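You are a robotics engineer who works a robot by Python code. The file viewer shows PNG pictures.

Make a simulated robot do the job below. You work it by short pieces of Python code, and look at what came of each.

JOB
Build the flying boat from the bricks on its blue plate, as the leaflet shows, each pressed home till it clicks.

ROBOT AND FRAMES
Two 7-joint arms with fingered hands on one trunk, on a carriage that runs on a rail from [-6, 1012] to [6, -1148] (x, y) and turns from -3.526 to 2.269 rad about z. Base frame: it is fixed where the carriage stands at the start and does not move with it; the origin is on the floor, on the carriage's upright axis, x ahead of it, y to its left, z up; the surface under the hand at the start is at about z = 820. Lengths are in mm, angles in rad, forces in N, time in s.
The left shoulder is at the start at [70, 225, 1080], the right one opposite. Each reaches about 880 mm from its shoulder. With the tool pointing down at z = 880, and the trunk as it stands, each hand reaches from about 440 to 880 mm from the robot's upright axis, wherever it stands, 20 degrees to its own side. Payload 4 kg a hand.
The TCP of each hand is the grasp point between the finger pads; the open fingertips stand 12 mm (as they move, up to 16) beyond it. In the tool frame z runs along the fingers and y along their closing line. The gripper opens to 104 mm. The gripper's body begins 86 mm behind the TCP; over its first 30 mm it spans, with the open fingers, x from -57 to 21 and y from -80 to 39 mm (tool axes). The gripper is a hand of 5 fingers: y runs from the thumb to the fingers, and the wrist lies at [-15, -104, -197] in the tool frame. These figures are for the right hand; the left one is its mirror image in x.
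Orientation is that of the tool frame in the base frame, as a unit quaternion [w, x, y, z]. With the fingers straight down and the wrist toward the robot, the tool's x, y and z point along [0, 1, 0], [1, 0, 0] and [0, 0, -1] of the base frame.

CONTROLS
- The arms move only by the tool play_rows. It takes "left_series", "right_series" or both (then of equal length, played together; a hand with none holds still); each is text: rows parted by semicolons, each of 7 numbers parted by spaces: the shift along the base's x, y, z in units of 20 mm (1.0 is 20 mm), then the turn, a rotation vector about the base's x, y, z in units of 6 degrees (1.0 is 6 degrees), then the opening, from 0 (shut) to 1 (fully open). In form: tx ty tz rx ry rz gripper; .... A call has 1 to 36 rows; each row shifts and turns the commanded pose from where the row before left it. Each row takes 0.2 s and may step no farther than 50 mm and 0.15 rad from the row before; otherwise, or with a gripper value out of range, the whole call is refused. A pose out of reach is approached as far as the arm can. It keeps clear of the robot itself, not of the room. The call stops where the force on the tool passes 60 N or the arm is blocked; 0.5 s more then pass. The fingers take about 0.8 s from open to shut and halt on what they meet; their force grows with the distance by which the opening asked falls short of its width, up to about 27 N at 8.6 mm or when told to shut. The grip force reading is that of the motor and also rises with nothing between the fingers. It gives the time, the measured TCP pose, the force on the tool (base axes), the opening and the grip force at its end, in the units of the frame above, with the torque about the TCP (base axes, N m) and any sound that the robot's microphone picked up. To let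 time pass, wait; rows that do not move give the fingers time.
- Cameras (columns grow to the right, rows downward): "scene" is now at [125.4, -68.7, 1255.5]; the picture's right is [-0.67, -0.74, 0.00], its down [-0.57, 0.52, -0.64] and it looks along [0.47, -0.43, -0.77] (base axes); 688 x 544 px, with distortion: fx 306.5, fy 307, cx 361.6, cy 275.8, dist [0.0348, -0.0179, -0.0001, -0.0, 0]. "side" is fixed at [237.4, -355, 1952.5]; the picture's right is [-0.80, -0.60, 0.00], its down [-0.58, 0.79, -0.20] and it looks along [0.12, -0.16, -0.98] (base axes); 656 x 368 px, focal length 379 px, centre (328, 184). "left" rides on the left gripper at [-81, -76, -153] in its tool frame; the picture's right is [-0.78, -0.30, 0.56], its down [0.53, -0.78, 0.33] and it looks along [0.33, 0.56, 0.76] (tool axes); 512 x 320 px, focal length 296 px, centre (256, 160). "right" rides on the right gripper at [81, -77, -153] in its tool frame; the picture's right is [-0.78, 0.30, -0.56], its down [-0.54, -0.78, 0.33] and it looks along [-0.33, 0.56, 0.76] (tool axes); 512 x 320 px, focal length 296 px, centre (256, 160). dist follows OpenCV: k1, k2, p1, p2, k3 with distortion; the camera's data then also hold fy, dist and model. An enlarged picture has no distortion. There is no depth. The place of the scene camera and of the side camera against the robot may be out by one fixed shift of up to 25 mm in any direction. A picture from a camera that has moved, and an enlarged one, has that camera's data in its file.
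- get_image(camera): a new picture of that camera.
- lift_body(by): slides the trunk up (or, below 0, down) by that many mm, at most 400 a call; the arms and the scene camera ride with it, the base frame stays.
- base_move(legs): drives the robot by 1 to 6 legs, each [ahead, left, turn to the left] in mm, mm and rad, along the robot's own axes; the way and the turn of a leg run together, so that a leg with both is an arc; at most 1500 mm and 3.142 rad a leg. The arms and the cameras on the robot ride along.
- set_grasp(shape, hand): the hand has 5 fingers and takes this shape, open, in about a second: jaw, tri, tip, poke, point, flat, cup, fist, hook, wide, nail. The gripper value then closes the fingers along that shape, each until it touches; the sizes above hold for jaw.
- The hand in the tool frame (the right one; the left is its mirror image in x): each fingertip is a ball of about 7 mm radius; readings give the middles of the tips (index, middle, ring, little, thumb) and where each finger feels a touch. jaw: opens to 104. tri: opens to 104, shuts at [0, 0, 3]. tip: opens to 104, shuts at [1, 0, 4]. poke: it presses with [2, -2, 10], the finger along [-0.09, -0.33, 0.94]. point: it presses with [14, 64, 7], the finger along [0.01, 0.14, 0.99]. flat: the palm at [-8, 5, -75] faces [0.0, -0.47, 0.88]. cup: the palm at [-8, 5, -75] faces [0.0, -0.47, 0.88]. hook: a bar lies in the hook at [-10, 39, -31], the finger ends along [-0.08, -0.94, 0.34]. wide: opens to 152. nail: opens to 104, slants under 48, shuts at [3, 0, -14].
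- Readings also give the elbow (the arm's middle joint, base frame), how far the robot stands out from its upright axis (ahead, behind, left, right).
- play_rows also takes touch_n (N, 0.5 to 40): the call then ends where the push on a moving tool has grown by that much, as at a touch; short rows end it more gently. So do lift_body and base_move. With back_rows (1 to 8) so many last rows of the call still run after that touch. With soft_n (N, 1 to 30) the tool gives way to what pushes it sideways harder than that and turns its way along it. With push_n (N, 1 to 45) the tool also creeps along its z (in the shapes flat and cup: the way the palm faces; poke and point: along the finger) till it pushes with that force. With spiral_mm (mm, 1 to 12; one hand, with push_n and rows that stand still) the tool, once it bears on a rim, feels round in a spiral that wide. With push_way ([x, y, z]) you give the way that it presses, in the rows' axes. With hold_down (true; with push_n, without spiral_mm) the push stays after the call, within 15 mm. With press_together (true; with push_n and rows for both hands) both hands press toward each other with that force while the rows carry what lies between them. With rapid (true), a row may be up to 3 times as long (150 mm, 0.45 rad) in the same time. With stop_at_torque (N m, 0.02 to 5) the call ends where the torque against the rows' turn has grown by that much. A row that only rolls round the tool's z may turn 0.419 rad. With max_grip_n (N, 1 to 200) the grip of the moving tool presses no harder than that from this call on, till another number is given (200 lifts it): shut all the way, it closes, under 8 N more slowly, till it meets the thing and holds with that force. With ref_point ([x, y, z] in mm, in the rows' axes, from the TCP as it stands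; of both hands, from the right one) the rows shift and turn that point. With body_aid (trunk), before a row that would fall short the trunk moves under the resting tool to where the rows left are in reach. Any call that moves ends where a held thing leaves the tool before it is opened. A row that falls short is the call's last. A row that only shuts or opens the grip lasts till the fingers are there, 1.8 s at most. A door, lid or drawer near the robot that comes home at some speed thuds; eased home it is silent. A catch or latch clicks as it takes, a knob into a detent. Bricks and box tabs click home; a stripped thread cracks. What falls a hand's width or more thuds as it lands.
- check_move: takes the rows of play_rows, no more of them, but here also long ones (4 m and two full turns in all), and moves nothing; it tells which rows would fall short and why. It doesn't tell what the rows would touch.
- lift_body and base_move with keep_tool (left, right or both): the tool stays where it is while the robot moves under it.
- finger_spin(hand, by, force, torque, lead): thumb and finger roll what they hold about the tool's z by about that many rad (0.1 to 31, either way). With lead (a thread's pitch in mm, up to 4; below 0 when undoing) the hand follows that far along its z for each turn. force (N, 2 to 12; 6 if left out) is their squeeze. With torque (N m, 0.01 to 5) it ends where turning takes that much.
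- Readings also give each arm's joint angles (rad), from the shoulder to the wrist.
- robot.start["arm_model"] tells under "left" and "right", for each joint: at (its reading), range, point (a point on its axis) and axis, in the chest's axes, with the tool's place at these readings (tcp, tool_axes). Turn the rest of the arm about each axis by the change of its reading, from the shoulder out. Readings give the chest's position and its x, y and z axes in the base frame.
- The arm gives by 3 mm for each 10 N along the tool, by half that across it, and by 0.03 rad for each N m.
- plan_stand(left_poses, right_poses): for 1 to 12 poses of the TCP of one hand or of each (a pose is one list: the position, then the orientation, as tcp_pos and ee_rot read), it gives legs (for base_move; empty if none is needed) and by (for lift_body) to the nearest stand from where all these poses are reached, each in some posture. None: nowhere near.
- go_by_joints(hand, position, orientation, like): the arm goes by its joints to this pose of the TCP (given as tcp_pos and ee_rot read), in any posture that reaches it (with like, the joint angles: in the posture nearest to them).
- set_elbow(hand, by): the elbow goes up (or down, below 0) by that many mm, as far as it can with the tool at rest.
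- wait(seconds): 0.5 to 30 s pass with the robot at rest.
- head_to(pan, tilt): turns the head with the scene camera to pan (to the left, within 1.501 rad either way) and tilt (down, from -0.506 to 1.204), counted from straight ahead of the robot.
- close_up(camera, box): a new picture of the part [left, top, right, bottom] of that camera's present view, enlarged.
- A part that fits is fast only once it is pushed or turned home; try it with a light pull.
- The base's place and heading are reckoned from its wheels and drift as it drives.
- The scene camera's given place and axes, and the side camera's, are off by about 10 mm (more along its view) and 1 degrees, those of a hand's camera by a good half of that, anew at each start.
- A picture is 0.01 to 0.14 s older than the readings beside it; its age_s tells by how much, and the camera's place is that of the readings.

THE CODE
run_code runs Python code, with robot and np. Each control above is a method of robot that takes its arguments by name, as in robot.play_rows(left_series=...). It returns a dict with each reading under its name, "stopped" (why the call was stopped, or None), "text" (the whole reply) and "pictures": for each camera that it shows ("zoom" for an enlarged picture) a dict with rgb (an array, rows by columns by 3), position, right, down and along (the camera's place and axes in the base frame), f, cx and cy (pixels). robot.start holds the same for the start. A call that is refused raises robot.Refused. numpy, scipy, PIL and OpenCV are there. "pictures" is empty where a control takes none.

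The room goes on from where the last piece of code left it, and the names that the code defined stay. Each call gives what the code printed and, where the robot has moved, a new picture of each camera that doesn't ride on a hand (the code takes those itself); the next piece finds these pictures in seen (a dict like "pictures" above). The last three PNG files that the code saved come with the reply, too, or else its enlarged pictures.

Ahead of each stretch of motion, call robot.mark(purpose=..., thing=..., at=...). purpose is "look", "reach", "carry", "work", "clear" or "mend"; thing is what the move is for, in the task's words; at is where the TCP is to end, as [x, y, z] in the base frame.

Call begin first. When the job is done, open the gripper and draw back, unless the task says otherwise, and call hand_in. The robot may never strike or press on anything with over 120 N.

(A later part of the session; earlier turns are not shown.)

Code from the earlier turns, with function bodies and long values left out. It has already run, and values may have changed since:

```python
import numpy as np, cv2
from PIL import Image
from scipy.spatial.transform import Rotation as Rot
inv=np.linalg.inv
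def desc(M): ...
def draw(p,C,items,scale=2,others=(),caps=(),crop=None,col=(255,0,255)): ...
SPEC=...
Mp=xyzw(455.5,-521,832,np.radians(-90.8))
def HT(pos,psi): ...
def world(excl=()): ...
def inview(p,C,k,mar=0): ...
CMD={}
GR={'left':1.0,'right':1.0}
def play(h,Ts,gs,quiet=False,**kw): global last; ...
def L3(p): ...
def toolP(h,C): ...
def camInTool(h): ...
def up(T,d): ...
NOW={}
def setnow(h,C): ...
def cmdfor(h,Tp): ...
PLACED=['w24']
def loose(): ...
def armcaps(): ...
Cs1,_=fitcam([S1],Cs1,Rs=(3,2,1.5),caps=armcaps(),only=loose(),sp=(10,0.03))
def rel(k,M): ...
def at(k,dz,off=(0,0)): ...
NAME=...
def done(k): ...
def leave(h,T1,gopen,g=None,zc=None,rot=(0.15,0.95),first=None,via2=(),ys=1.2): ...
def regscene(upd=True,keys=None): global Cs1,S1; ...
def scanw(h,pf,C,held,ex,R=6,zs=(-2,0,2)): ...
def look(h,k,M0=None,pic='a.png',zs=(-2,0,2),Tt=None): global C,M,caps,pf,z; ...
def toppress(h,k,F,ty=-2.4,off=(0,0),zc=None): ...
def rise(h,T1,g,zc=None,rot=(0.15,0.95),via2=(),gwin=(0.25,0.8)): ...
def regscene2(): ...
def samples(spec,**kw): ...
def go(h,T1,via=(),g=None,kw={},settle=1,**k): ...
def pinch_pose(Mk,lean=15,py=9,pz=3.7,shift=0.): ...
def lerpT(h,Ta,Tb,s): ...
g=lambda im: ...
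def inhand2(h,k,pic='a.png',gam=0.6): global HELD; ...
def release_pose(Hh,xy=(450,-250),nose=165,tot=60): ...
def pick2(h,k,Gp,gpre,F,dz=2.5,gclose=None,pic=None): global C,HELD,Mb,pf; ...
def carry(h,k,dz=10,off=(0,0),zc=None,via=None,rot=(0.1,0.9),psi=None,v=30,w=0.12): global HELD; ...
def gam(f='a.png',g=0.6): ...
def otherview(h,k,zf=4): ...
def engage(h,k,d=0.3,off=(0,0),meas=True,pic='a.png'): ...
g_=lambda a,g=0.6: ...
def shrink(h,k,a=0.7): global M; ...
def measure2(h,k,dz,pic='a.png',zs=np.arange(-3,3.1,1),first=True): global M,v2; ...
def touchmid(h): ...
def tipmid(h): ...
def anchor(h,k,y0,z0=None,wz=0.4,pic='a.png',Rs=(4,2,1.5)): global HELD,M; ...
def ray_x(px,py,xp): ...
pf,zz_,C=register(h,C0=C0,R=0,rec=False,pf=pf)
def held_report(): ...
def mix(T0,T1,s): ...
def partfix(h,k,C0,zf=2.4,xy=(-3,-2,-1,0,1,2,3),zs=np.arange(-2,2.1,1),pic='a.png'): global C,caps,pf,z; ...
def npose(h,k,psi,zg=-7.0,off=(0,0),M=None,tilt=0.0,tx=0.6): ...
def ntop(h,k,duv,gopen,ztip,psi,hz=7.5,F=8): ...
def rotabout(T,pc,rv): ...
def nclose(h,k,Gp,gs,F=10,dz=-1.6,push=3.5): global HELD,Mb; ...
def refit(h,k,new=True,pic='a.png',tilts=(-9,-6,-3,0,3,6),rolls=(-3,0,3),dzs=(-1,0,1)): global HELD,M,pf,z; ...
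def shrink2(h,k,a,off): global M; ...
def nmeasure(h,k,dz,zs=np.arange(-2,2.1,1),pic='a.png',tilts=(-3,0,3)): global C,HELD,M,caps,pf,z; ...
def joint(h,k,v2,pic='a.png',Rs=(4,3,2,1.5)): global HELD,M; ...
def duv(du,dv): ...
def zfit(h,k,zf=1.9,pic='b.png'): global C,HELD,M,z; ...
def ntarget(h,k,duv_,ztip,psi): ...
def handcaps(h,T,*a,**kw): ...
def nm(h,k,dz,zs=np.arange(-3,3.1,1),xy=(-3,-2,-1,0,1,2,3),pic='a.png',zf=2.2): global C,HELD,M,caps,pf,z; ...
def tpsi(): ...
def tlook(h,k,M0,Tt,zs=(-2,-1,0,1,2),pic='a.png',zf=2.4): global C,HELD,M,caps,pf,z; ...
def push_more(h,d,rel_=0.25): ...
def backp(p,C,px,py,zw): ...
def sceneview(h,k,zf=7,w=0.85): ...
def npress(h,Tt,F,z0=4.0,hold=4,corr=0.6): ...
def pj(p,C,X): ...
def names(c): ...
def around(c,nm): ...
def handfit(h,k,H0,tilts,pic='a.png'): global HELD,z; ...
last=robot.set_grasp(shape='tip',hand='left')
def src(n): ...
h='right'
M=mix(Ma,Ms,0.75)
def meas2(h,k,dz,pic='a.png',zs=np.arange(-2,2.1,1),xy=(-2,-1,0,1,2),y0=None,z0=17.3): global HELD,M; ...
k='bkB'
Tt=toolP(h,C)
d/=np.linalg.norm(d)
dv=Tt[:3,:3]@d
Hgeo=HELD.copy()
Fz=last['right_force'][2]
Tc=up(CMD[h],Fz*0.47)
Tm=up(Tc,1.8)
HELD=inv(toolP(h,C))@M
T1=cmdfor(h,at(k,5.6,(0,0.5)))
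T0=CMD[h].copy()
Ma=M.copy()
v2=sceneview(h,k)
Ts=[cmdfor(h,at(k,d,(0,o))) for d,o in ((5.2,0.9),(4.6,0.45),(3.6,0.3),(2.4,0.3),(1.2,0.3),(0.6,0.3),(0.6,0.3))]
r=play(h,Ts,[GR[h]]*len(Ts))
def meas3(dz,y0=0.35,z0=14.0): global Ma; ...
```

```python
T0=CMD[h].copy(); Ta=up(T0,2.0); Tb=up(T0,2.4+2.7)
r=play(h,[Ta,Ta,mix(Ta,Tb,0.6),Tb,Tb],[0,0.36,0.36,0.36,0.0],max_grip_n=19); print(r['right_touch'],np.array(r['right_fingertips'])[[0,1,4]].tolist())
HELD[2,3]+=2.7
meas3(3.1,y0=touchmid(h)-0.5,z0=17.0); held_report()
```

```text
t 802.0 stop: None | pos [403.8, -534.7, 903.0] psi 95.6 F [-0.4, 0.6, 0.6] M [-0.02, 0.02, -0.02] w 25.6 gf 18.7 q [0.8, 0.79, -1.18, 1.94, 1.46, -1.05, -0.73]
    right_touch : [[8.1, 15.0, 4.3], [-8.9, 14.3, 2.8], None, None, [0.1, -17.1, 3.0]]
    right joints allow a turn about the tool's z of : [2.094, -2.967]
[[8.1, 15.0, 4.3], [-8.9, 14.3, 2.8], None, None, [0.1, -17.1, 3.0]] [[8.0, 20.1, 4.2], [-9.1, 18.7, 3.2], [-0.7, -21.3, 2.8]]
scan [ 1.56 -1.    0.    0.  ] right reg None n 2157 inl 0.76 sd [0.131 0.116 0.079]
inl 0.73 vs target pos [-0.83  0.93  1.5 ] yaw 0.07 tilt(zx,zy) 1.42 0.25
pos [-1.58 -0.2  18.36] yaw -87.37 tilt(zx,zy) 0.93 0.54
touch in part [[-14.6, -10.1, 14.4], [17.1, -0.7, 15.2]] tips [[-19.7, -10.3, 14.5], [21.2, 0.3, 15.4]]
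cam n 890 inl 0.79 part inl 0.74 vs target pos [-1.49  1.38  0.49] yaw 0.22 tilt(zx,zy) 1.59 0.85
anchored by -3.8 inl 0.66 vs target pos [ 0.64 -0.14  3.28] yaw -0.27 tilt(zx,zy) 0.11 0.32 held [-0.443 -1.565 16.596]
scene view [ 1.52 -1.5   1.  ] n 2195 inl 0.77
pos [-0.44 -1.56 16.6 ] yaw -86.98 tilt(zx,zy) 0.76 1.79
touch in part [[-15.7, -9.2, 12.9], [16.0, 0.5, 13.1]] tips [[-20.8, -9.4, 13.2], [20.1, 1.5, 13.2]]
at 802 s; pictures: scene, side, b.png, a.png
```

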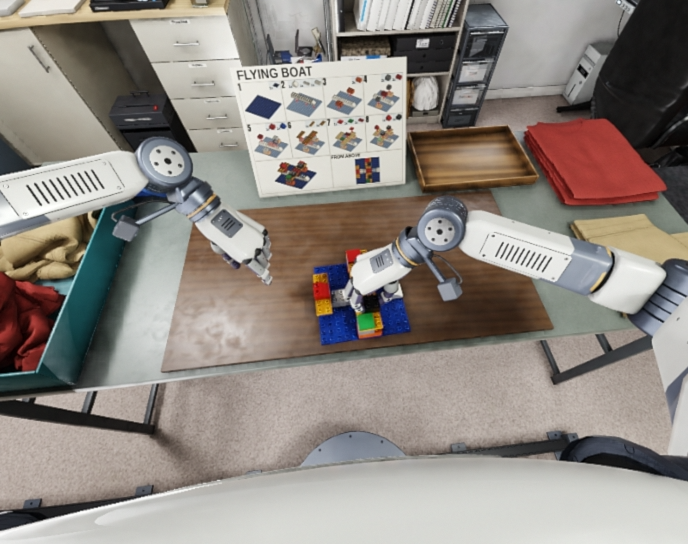

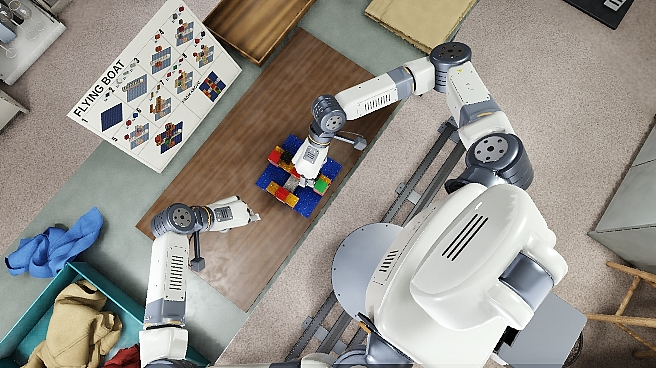

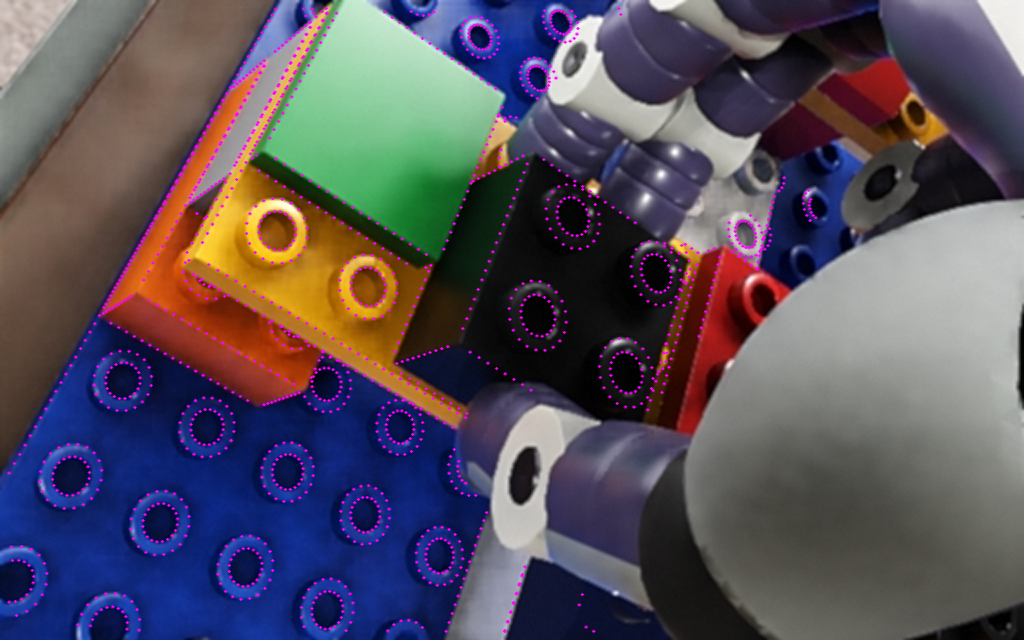

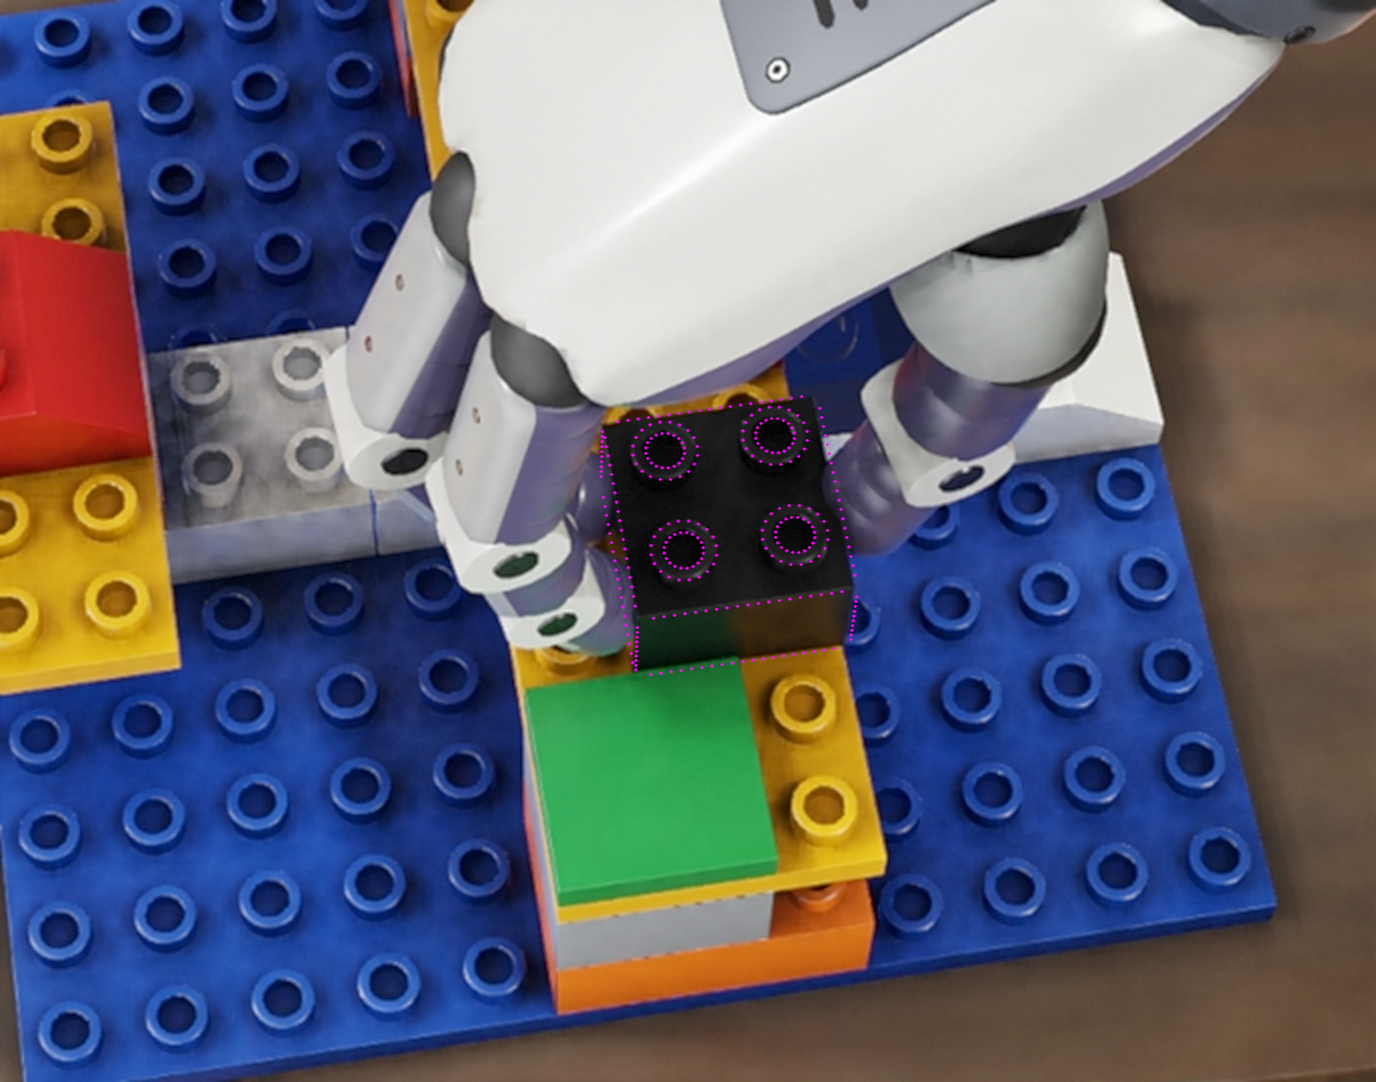

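```python
robot.mark(purpose='work',thing=NAME[k],at=L3((Mp@at(k,0))[:3,3]))
r=push_more(h,12.5,rel_=0); print(r['right_touch'], 'heard' in r['text'] and r['text'].split('heard')[1])
meas3(0.0,y0=touchmid(h)-0.5,z0=15.8); held_report()
```

```text
t 804.1 stop: None | pos [405.1, -533.4, 899.0] psi 95.5 F [-0.8, -2.8, 17.8] M [-0.08, -0.03, -0.01] w 25.3 gf 19.1 q [0.78, 0.78, -1.18, 1.93, 1.46, -1.03, -0.74]
    left_mean force : [-0.22, 0.37, -0.1]
    right_mean force : [-0.46, -1.6, 17.4]
    right_touch : [[9.5, 14.4, 3.5], [-8.0, 15.1, 3.1], None, None, [0.5, -16.7, 2.5]]
    right joints allow a turn about the tool's z of : [2.618, -2.967]
    heard : click
[[8.9, 20.0, 4.3], [1.1, -20.9, 3.3]]
[[9.5, 14.4, 3.5], [-8.0, 15.1, 3.1], None, None, [0.5, -16.7, 2.5]] : click
scan [ 1.54  0.    0.   -1.  ] right reg None n 2071 inl 0.76 sd [0.125 0.115 0.077]
inl 0.68 vs target pos [ 0.26  0.21 -0.23] yaw -0.25 tilt(zx,zy) -0.70 -0.75
pos [-0.36 -1.67 15.61] yaw -87.10 tilt(zx,zy) 1.43 2.86
touch in part [[-14.9, -10.3, 13.1], [15.7, 0.2, 12.4]] tips [[-20.6, -10.0, 12.6], [19.9, -0.2, 11.4]]
cam n 865 inl 0.78 part inl 0.69 vs target pos [ 0.04  0.13 -0.53] yaw 0.05 tilt(zx,zy) -0.78 -0.54
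anchored by -0.1 inl 0.68 vs target pos [ 0.07  0.09 -0.48] yaw 0.06 tilt(zx,zy) -0.78 -0.50 held [-0.282 -1.491 15.841]
scene view [ 1.37 -1.    0.  ] n 2167 inl 0.76
pos [-0.28 -1.49 15.84] yaw -87.40 tilt(zx,zy) 1.11 2.83
touch in part [[-14.8, -10.2, 13.3], [15.9, 0.2, 12.6]] tips [[-20.5, -9.9, 12.8], [20.0, -0.2, 11.6]]
at 804 s; pictures: scene, side, b.png, a.png
```

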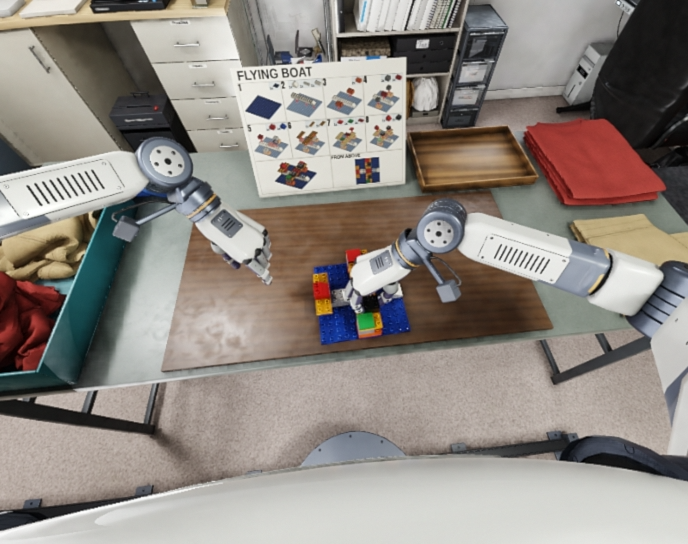

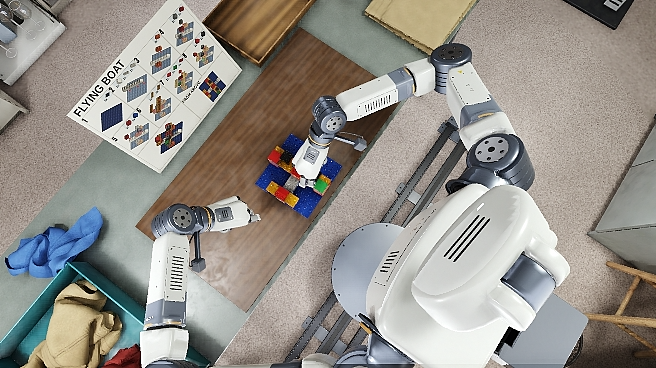

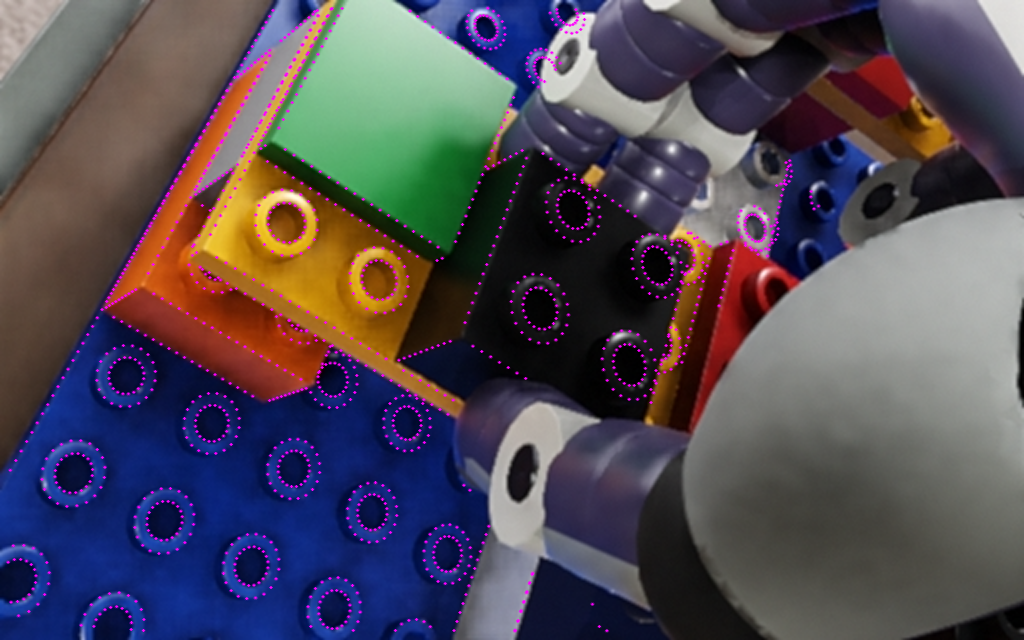

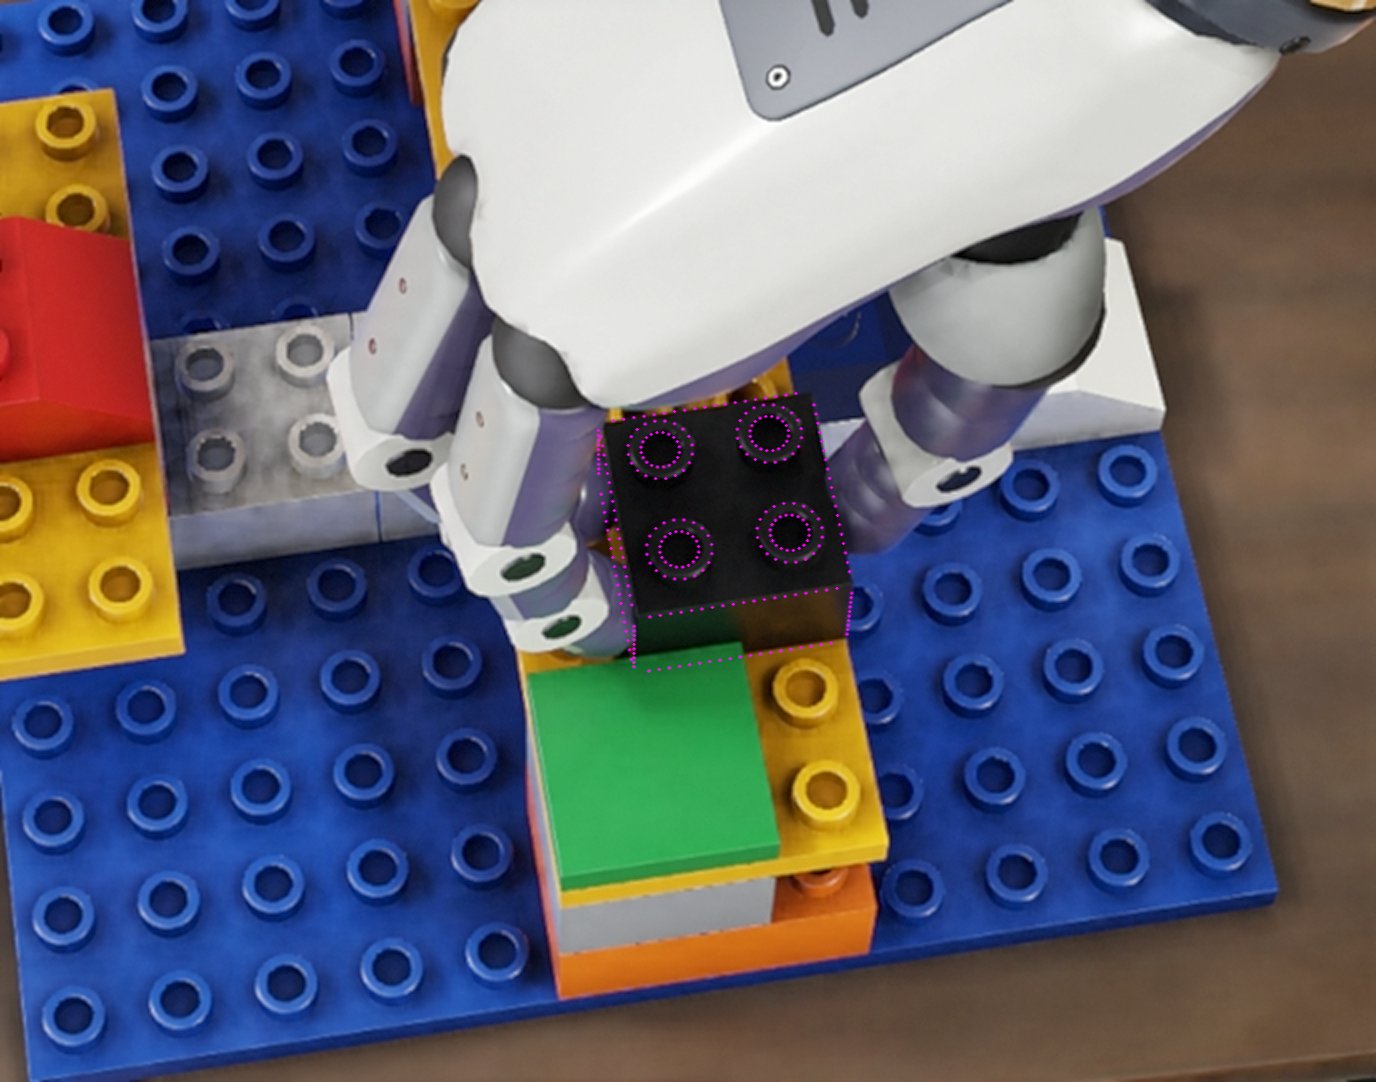

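```python
done('bkB')
T1=HT([450,-715,960],np.radians(85))
robot.mark(purpose='clear',thing=NAME['bkB'],at=[450,-715,960])
r=leave('right',T1,0.42,g=1.0,zc=948,ys=-0.8)
print(r['stopped'],r['right_tcp_pos'],r['right_force'],r['left_width'],r['right_width'])
zp=regscene()
Image.fromarray(g_(draw(zp,Cs1,[(s,Mm) for j,s,Mm in world() if inview(zp,Cs1,j)],caps=armcaps()),0.8)).save('a.png')
for cam,fn in (('right','b.png'),('left','c.png')):
    p=robot.get_image(camera=cam)['pictures'][cam]; Image.fromarray(p['rgb']).resize((1024,640),Image.LANCZOS).save(fn)
```

```text
t 807.8 stop: None | pos [449.7, -714.7, 959.2] psi 85.0 F [-0.6, -0.1, -0.3] M [0.01, -0.01, 0.03] w 99.7 gf 0.0 q [0.8, 1.18, -1.0, 1.88, 1.79, -1.11, -0.99]
    right joints allow a turn about the tool's z of : [3.142, -2.618]
None [449.7, -714.7, 959.2] [-0.6, -0.1, -0.3] 58.2 99.7
scene cam [ -25.087 -320.945  625.862] plate pos [ 2.89 -6.36  0.  ] yaw 3.98 tilt(zx,zy)  n 1451 inl 0.94
at 808 s; pictures: scene, side, a.png, b.png, c.png
```

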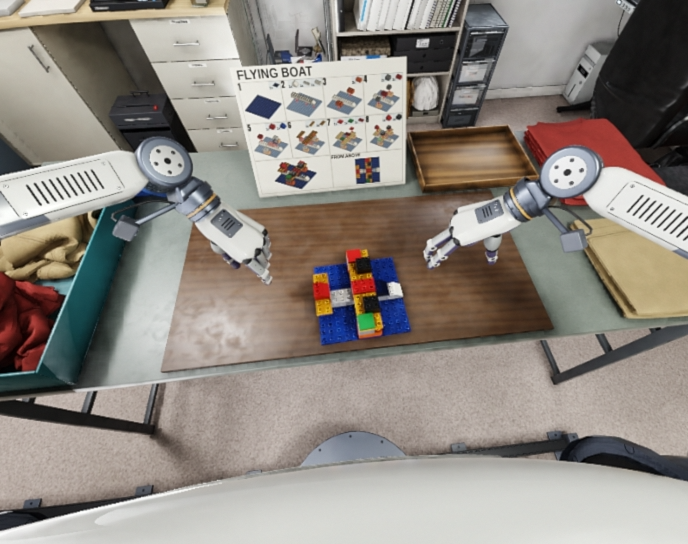

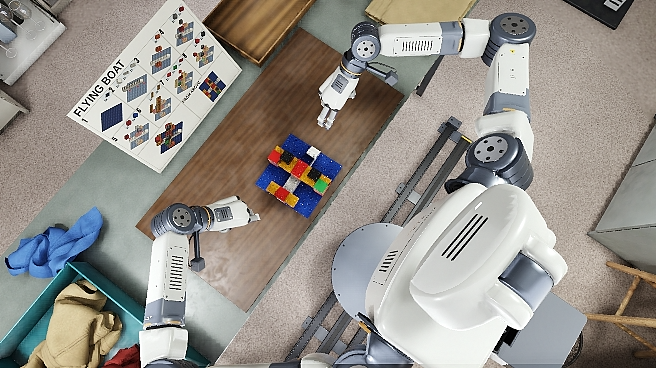

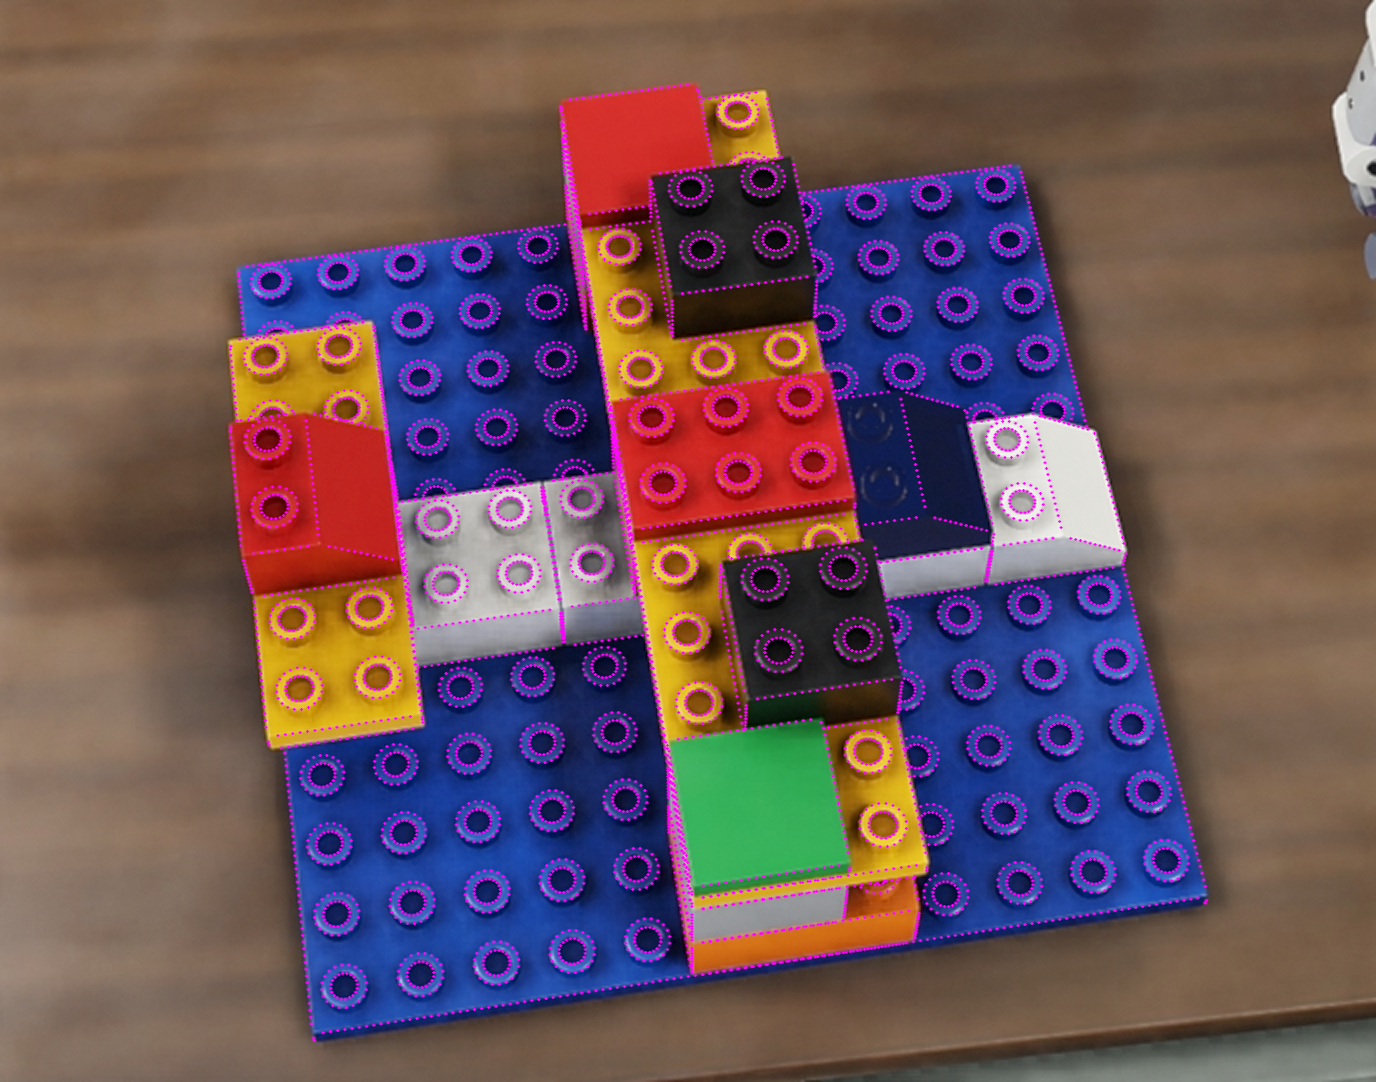

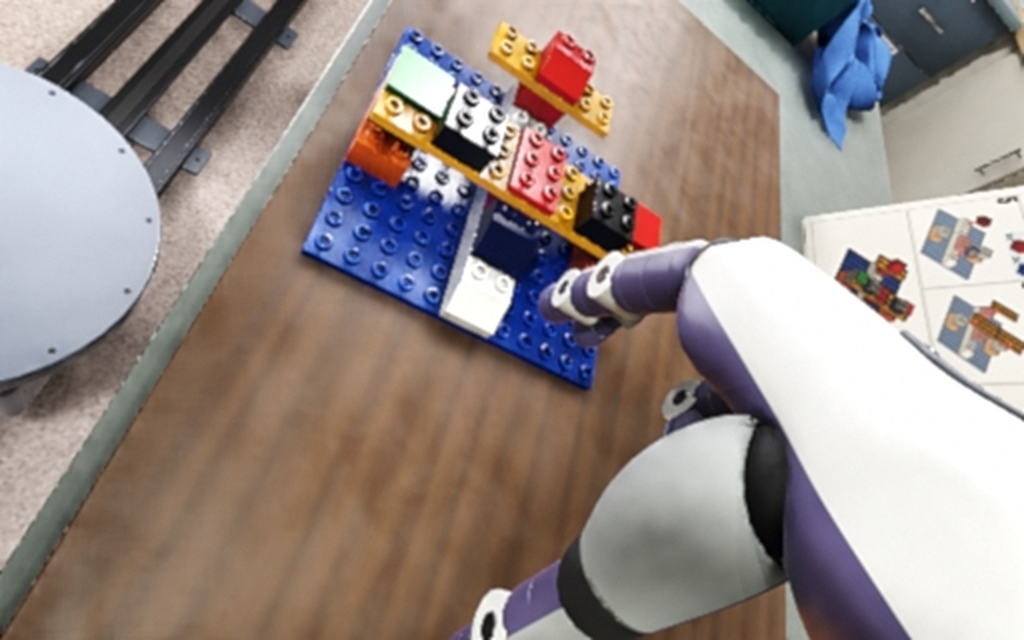

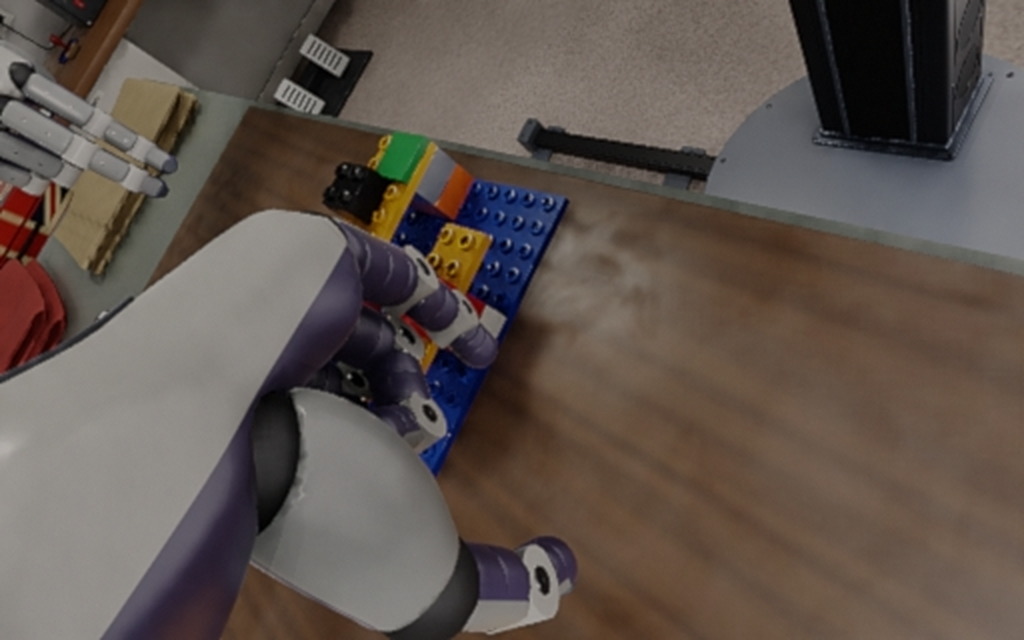

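```python
a=robot.close_up(camera='left',box=[155,55,259,120])['pictures']['zoom']['rgb']
b=robot.close_up(camera='right',box=[165,10,285,85])['pictures']['zoom']['rgb']
c=robot.close_up(camera='right',box=[220,5,350,145])['pictures']['zoom']['rgb']
Image.fromarray(np.vstack([np.array(Image.fromarray(g_(x,0.7)).resize((1024,640),Image.LANCZOS)) for x in (a,b)])).save('a.png')
Image.fromarray(g_(c,0.75)).resize((c.shape[1]*2,c.shape[0]*2),Image.LANCZOS).save('b.png')
p=robot.close_up(camera='scene',box=[262,148,396,196])['pictures']['zoom']['rgb']; Image.fromarray(g_(p,0.75)).resize((p.shape[1]*2,p.shape[0]*2),Image.LANCZOS).save('c.png')
print(len(PLACED),loose())
```

```text
19 []
at 808 s; pictures: a.png, b.png, c.png
```

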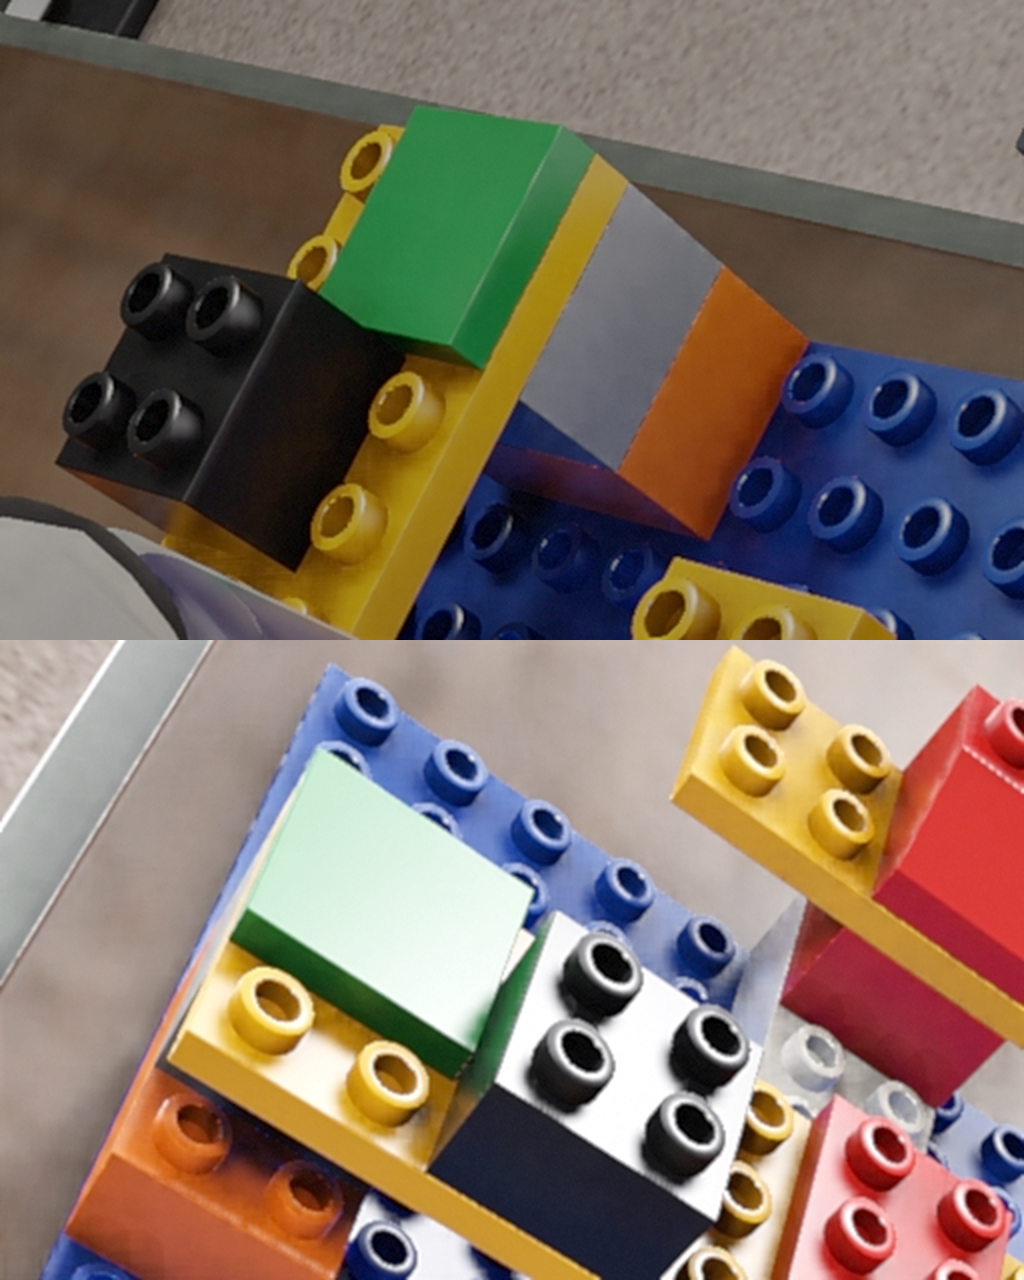

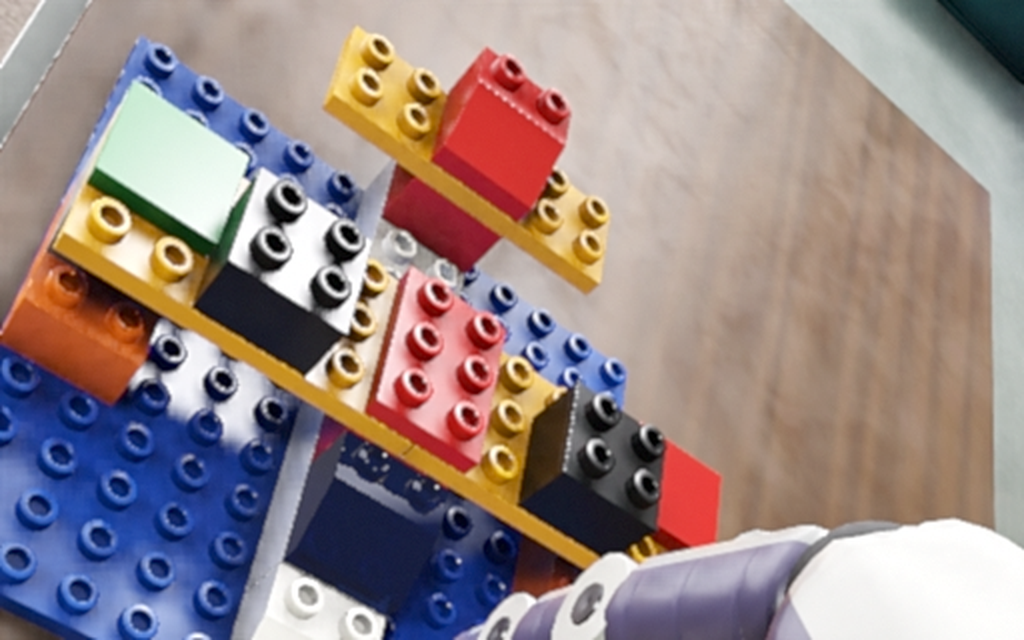

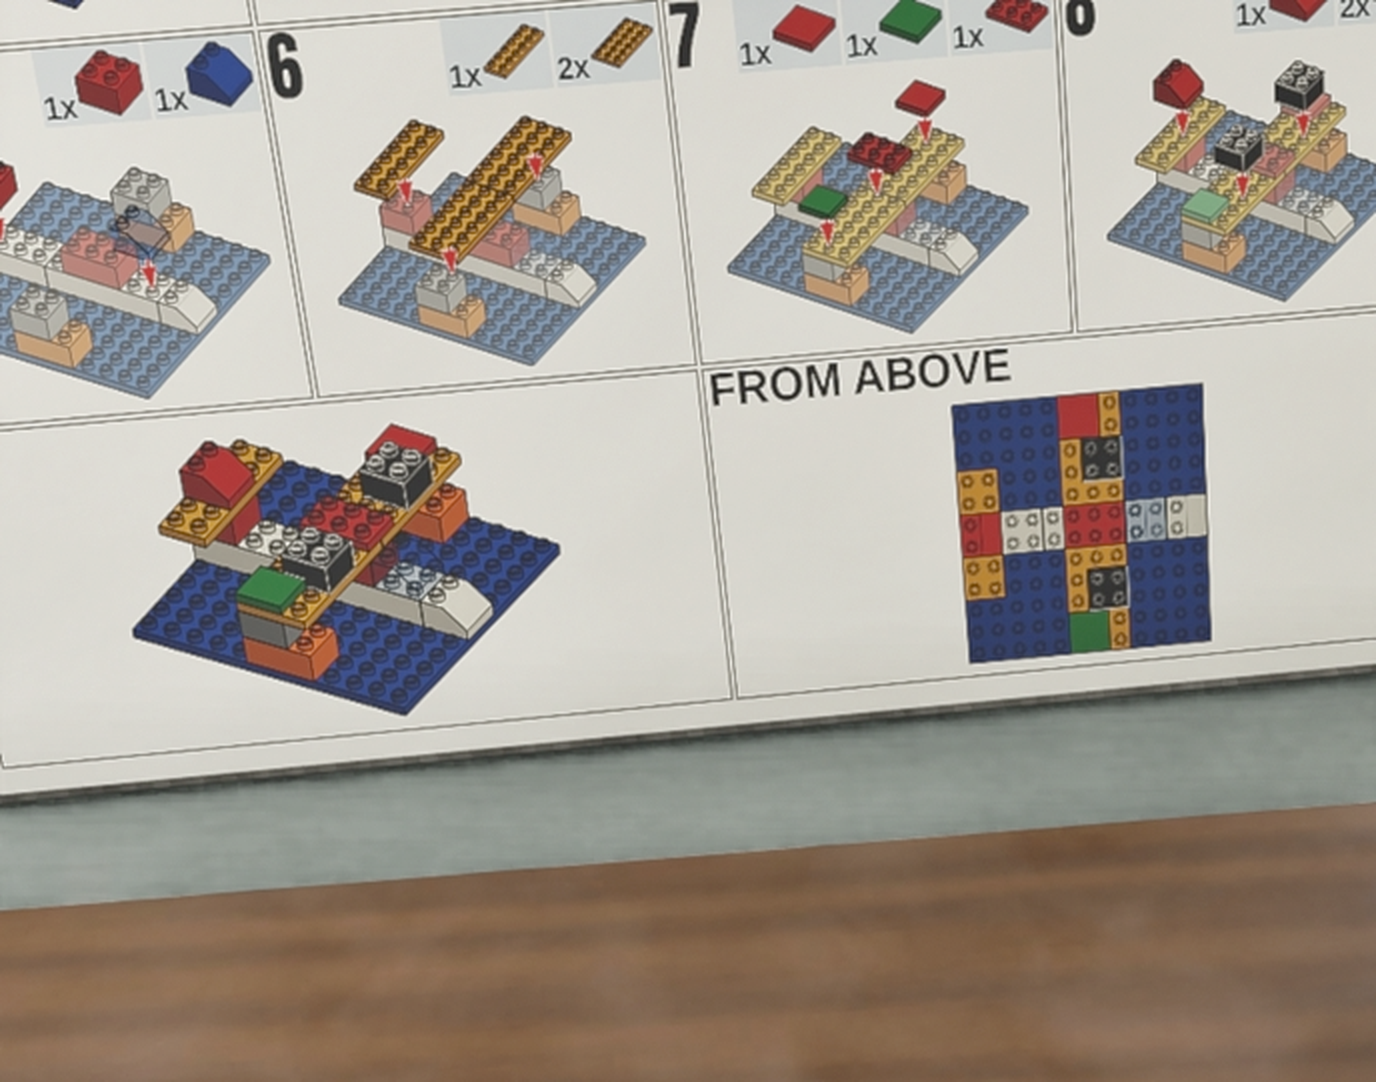

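Request:
hand_in()

```text
Handed in.
```

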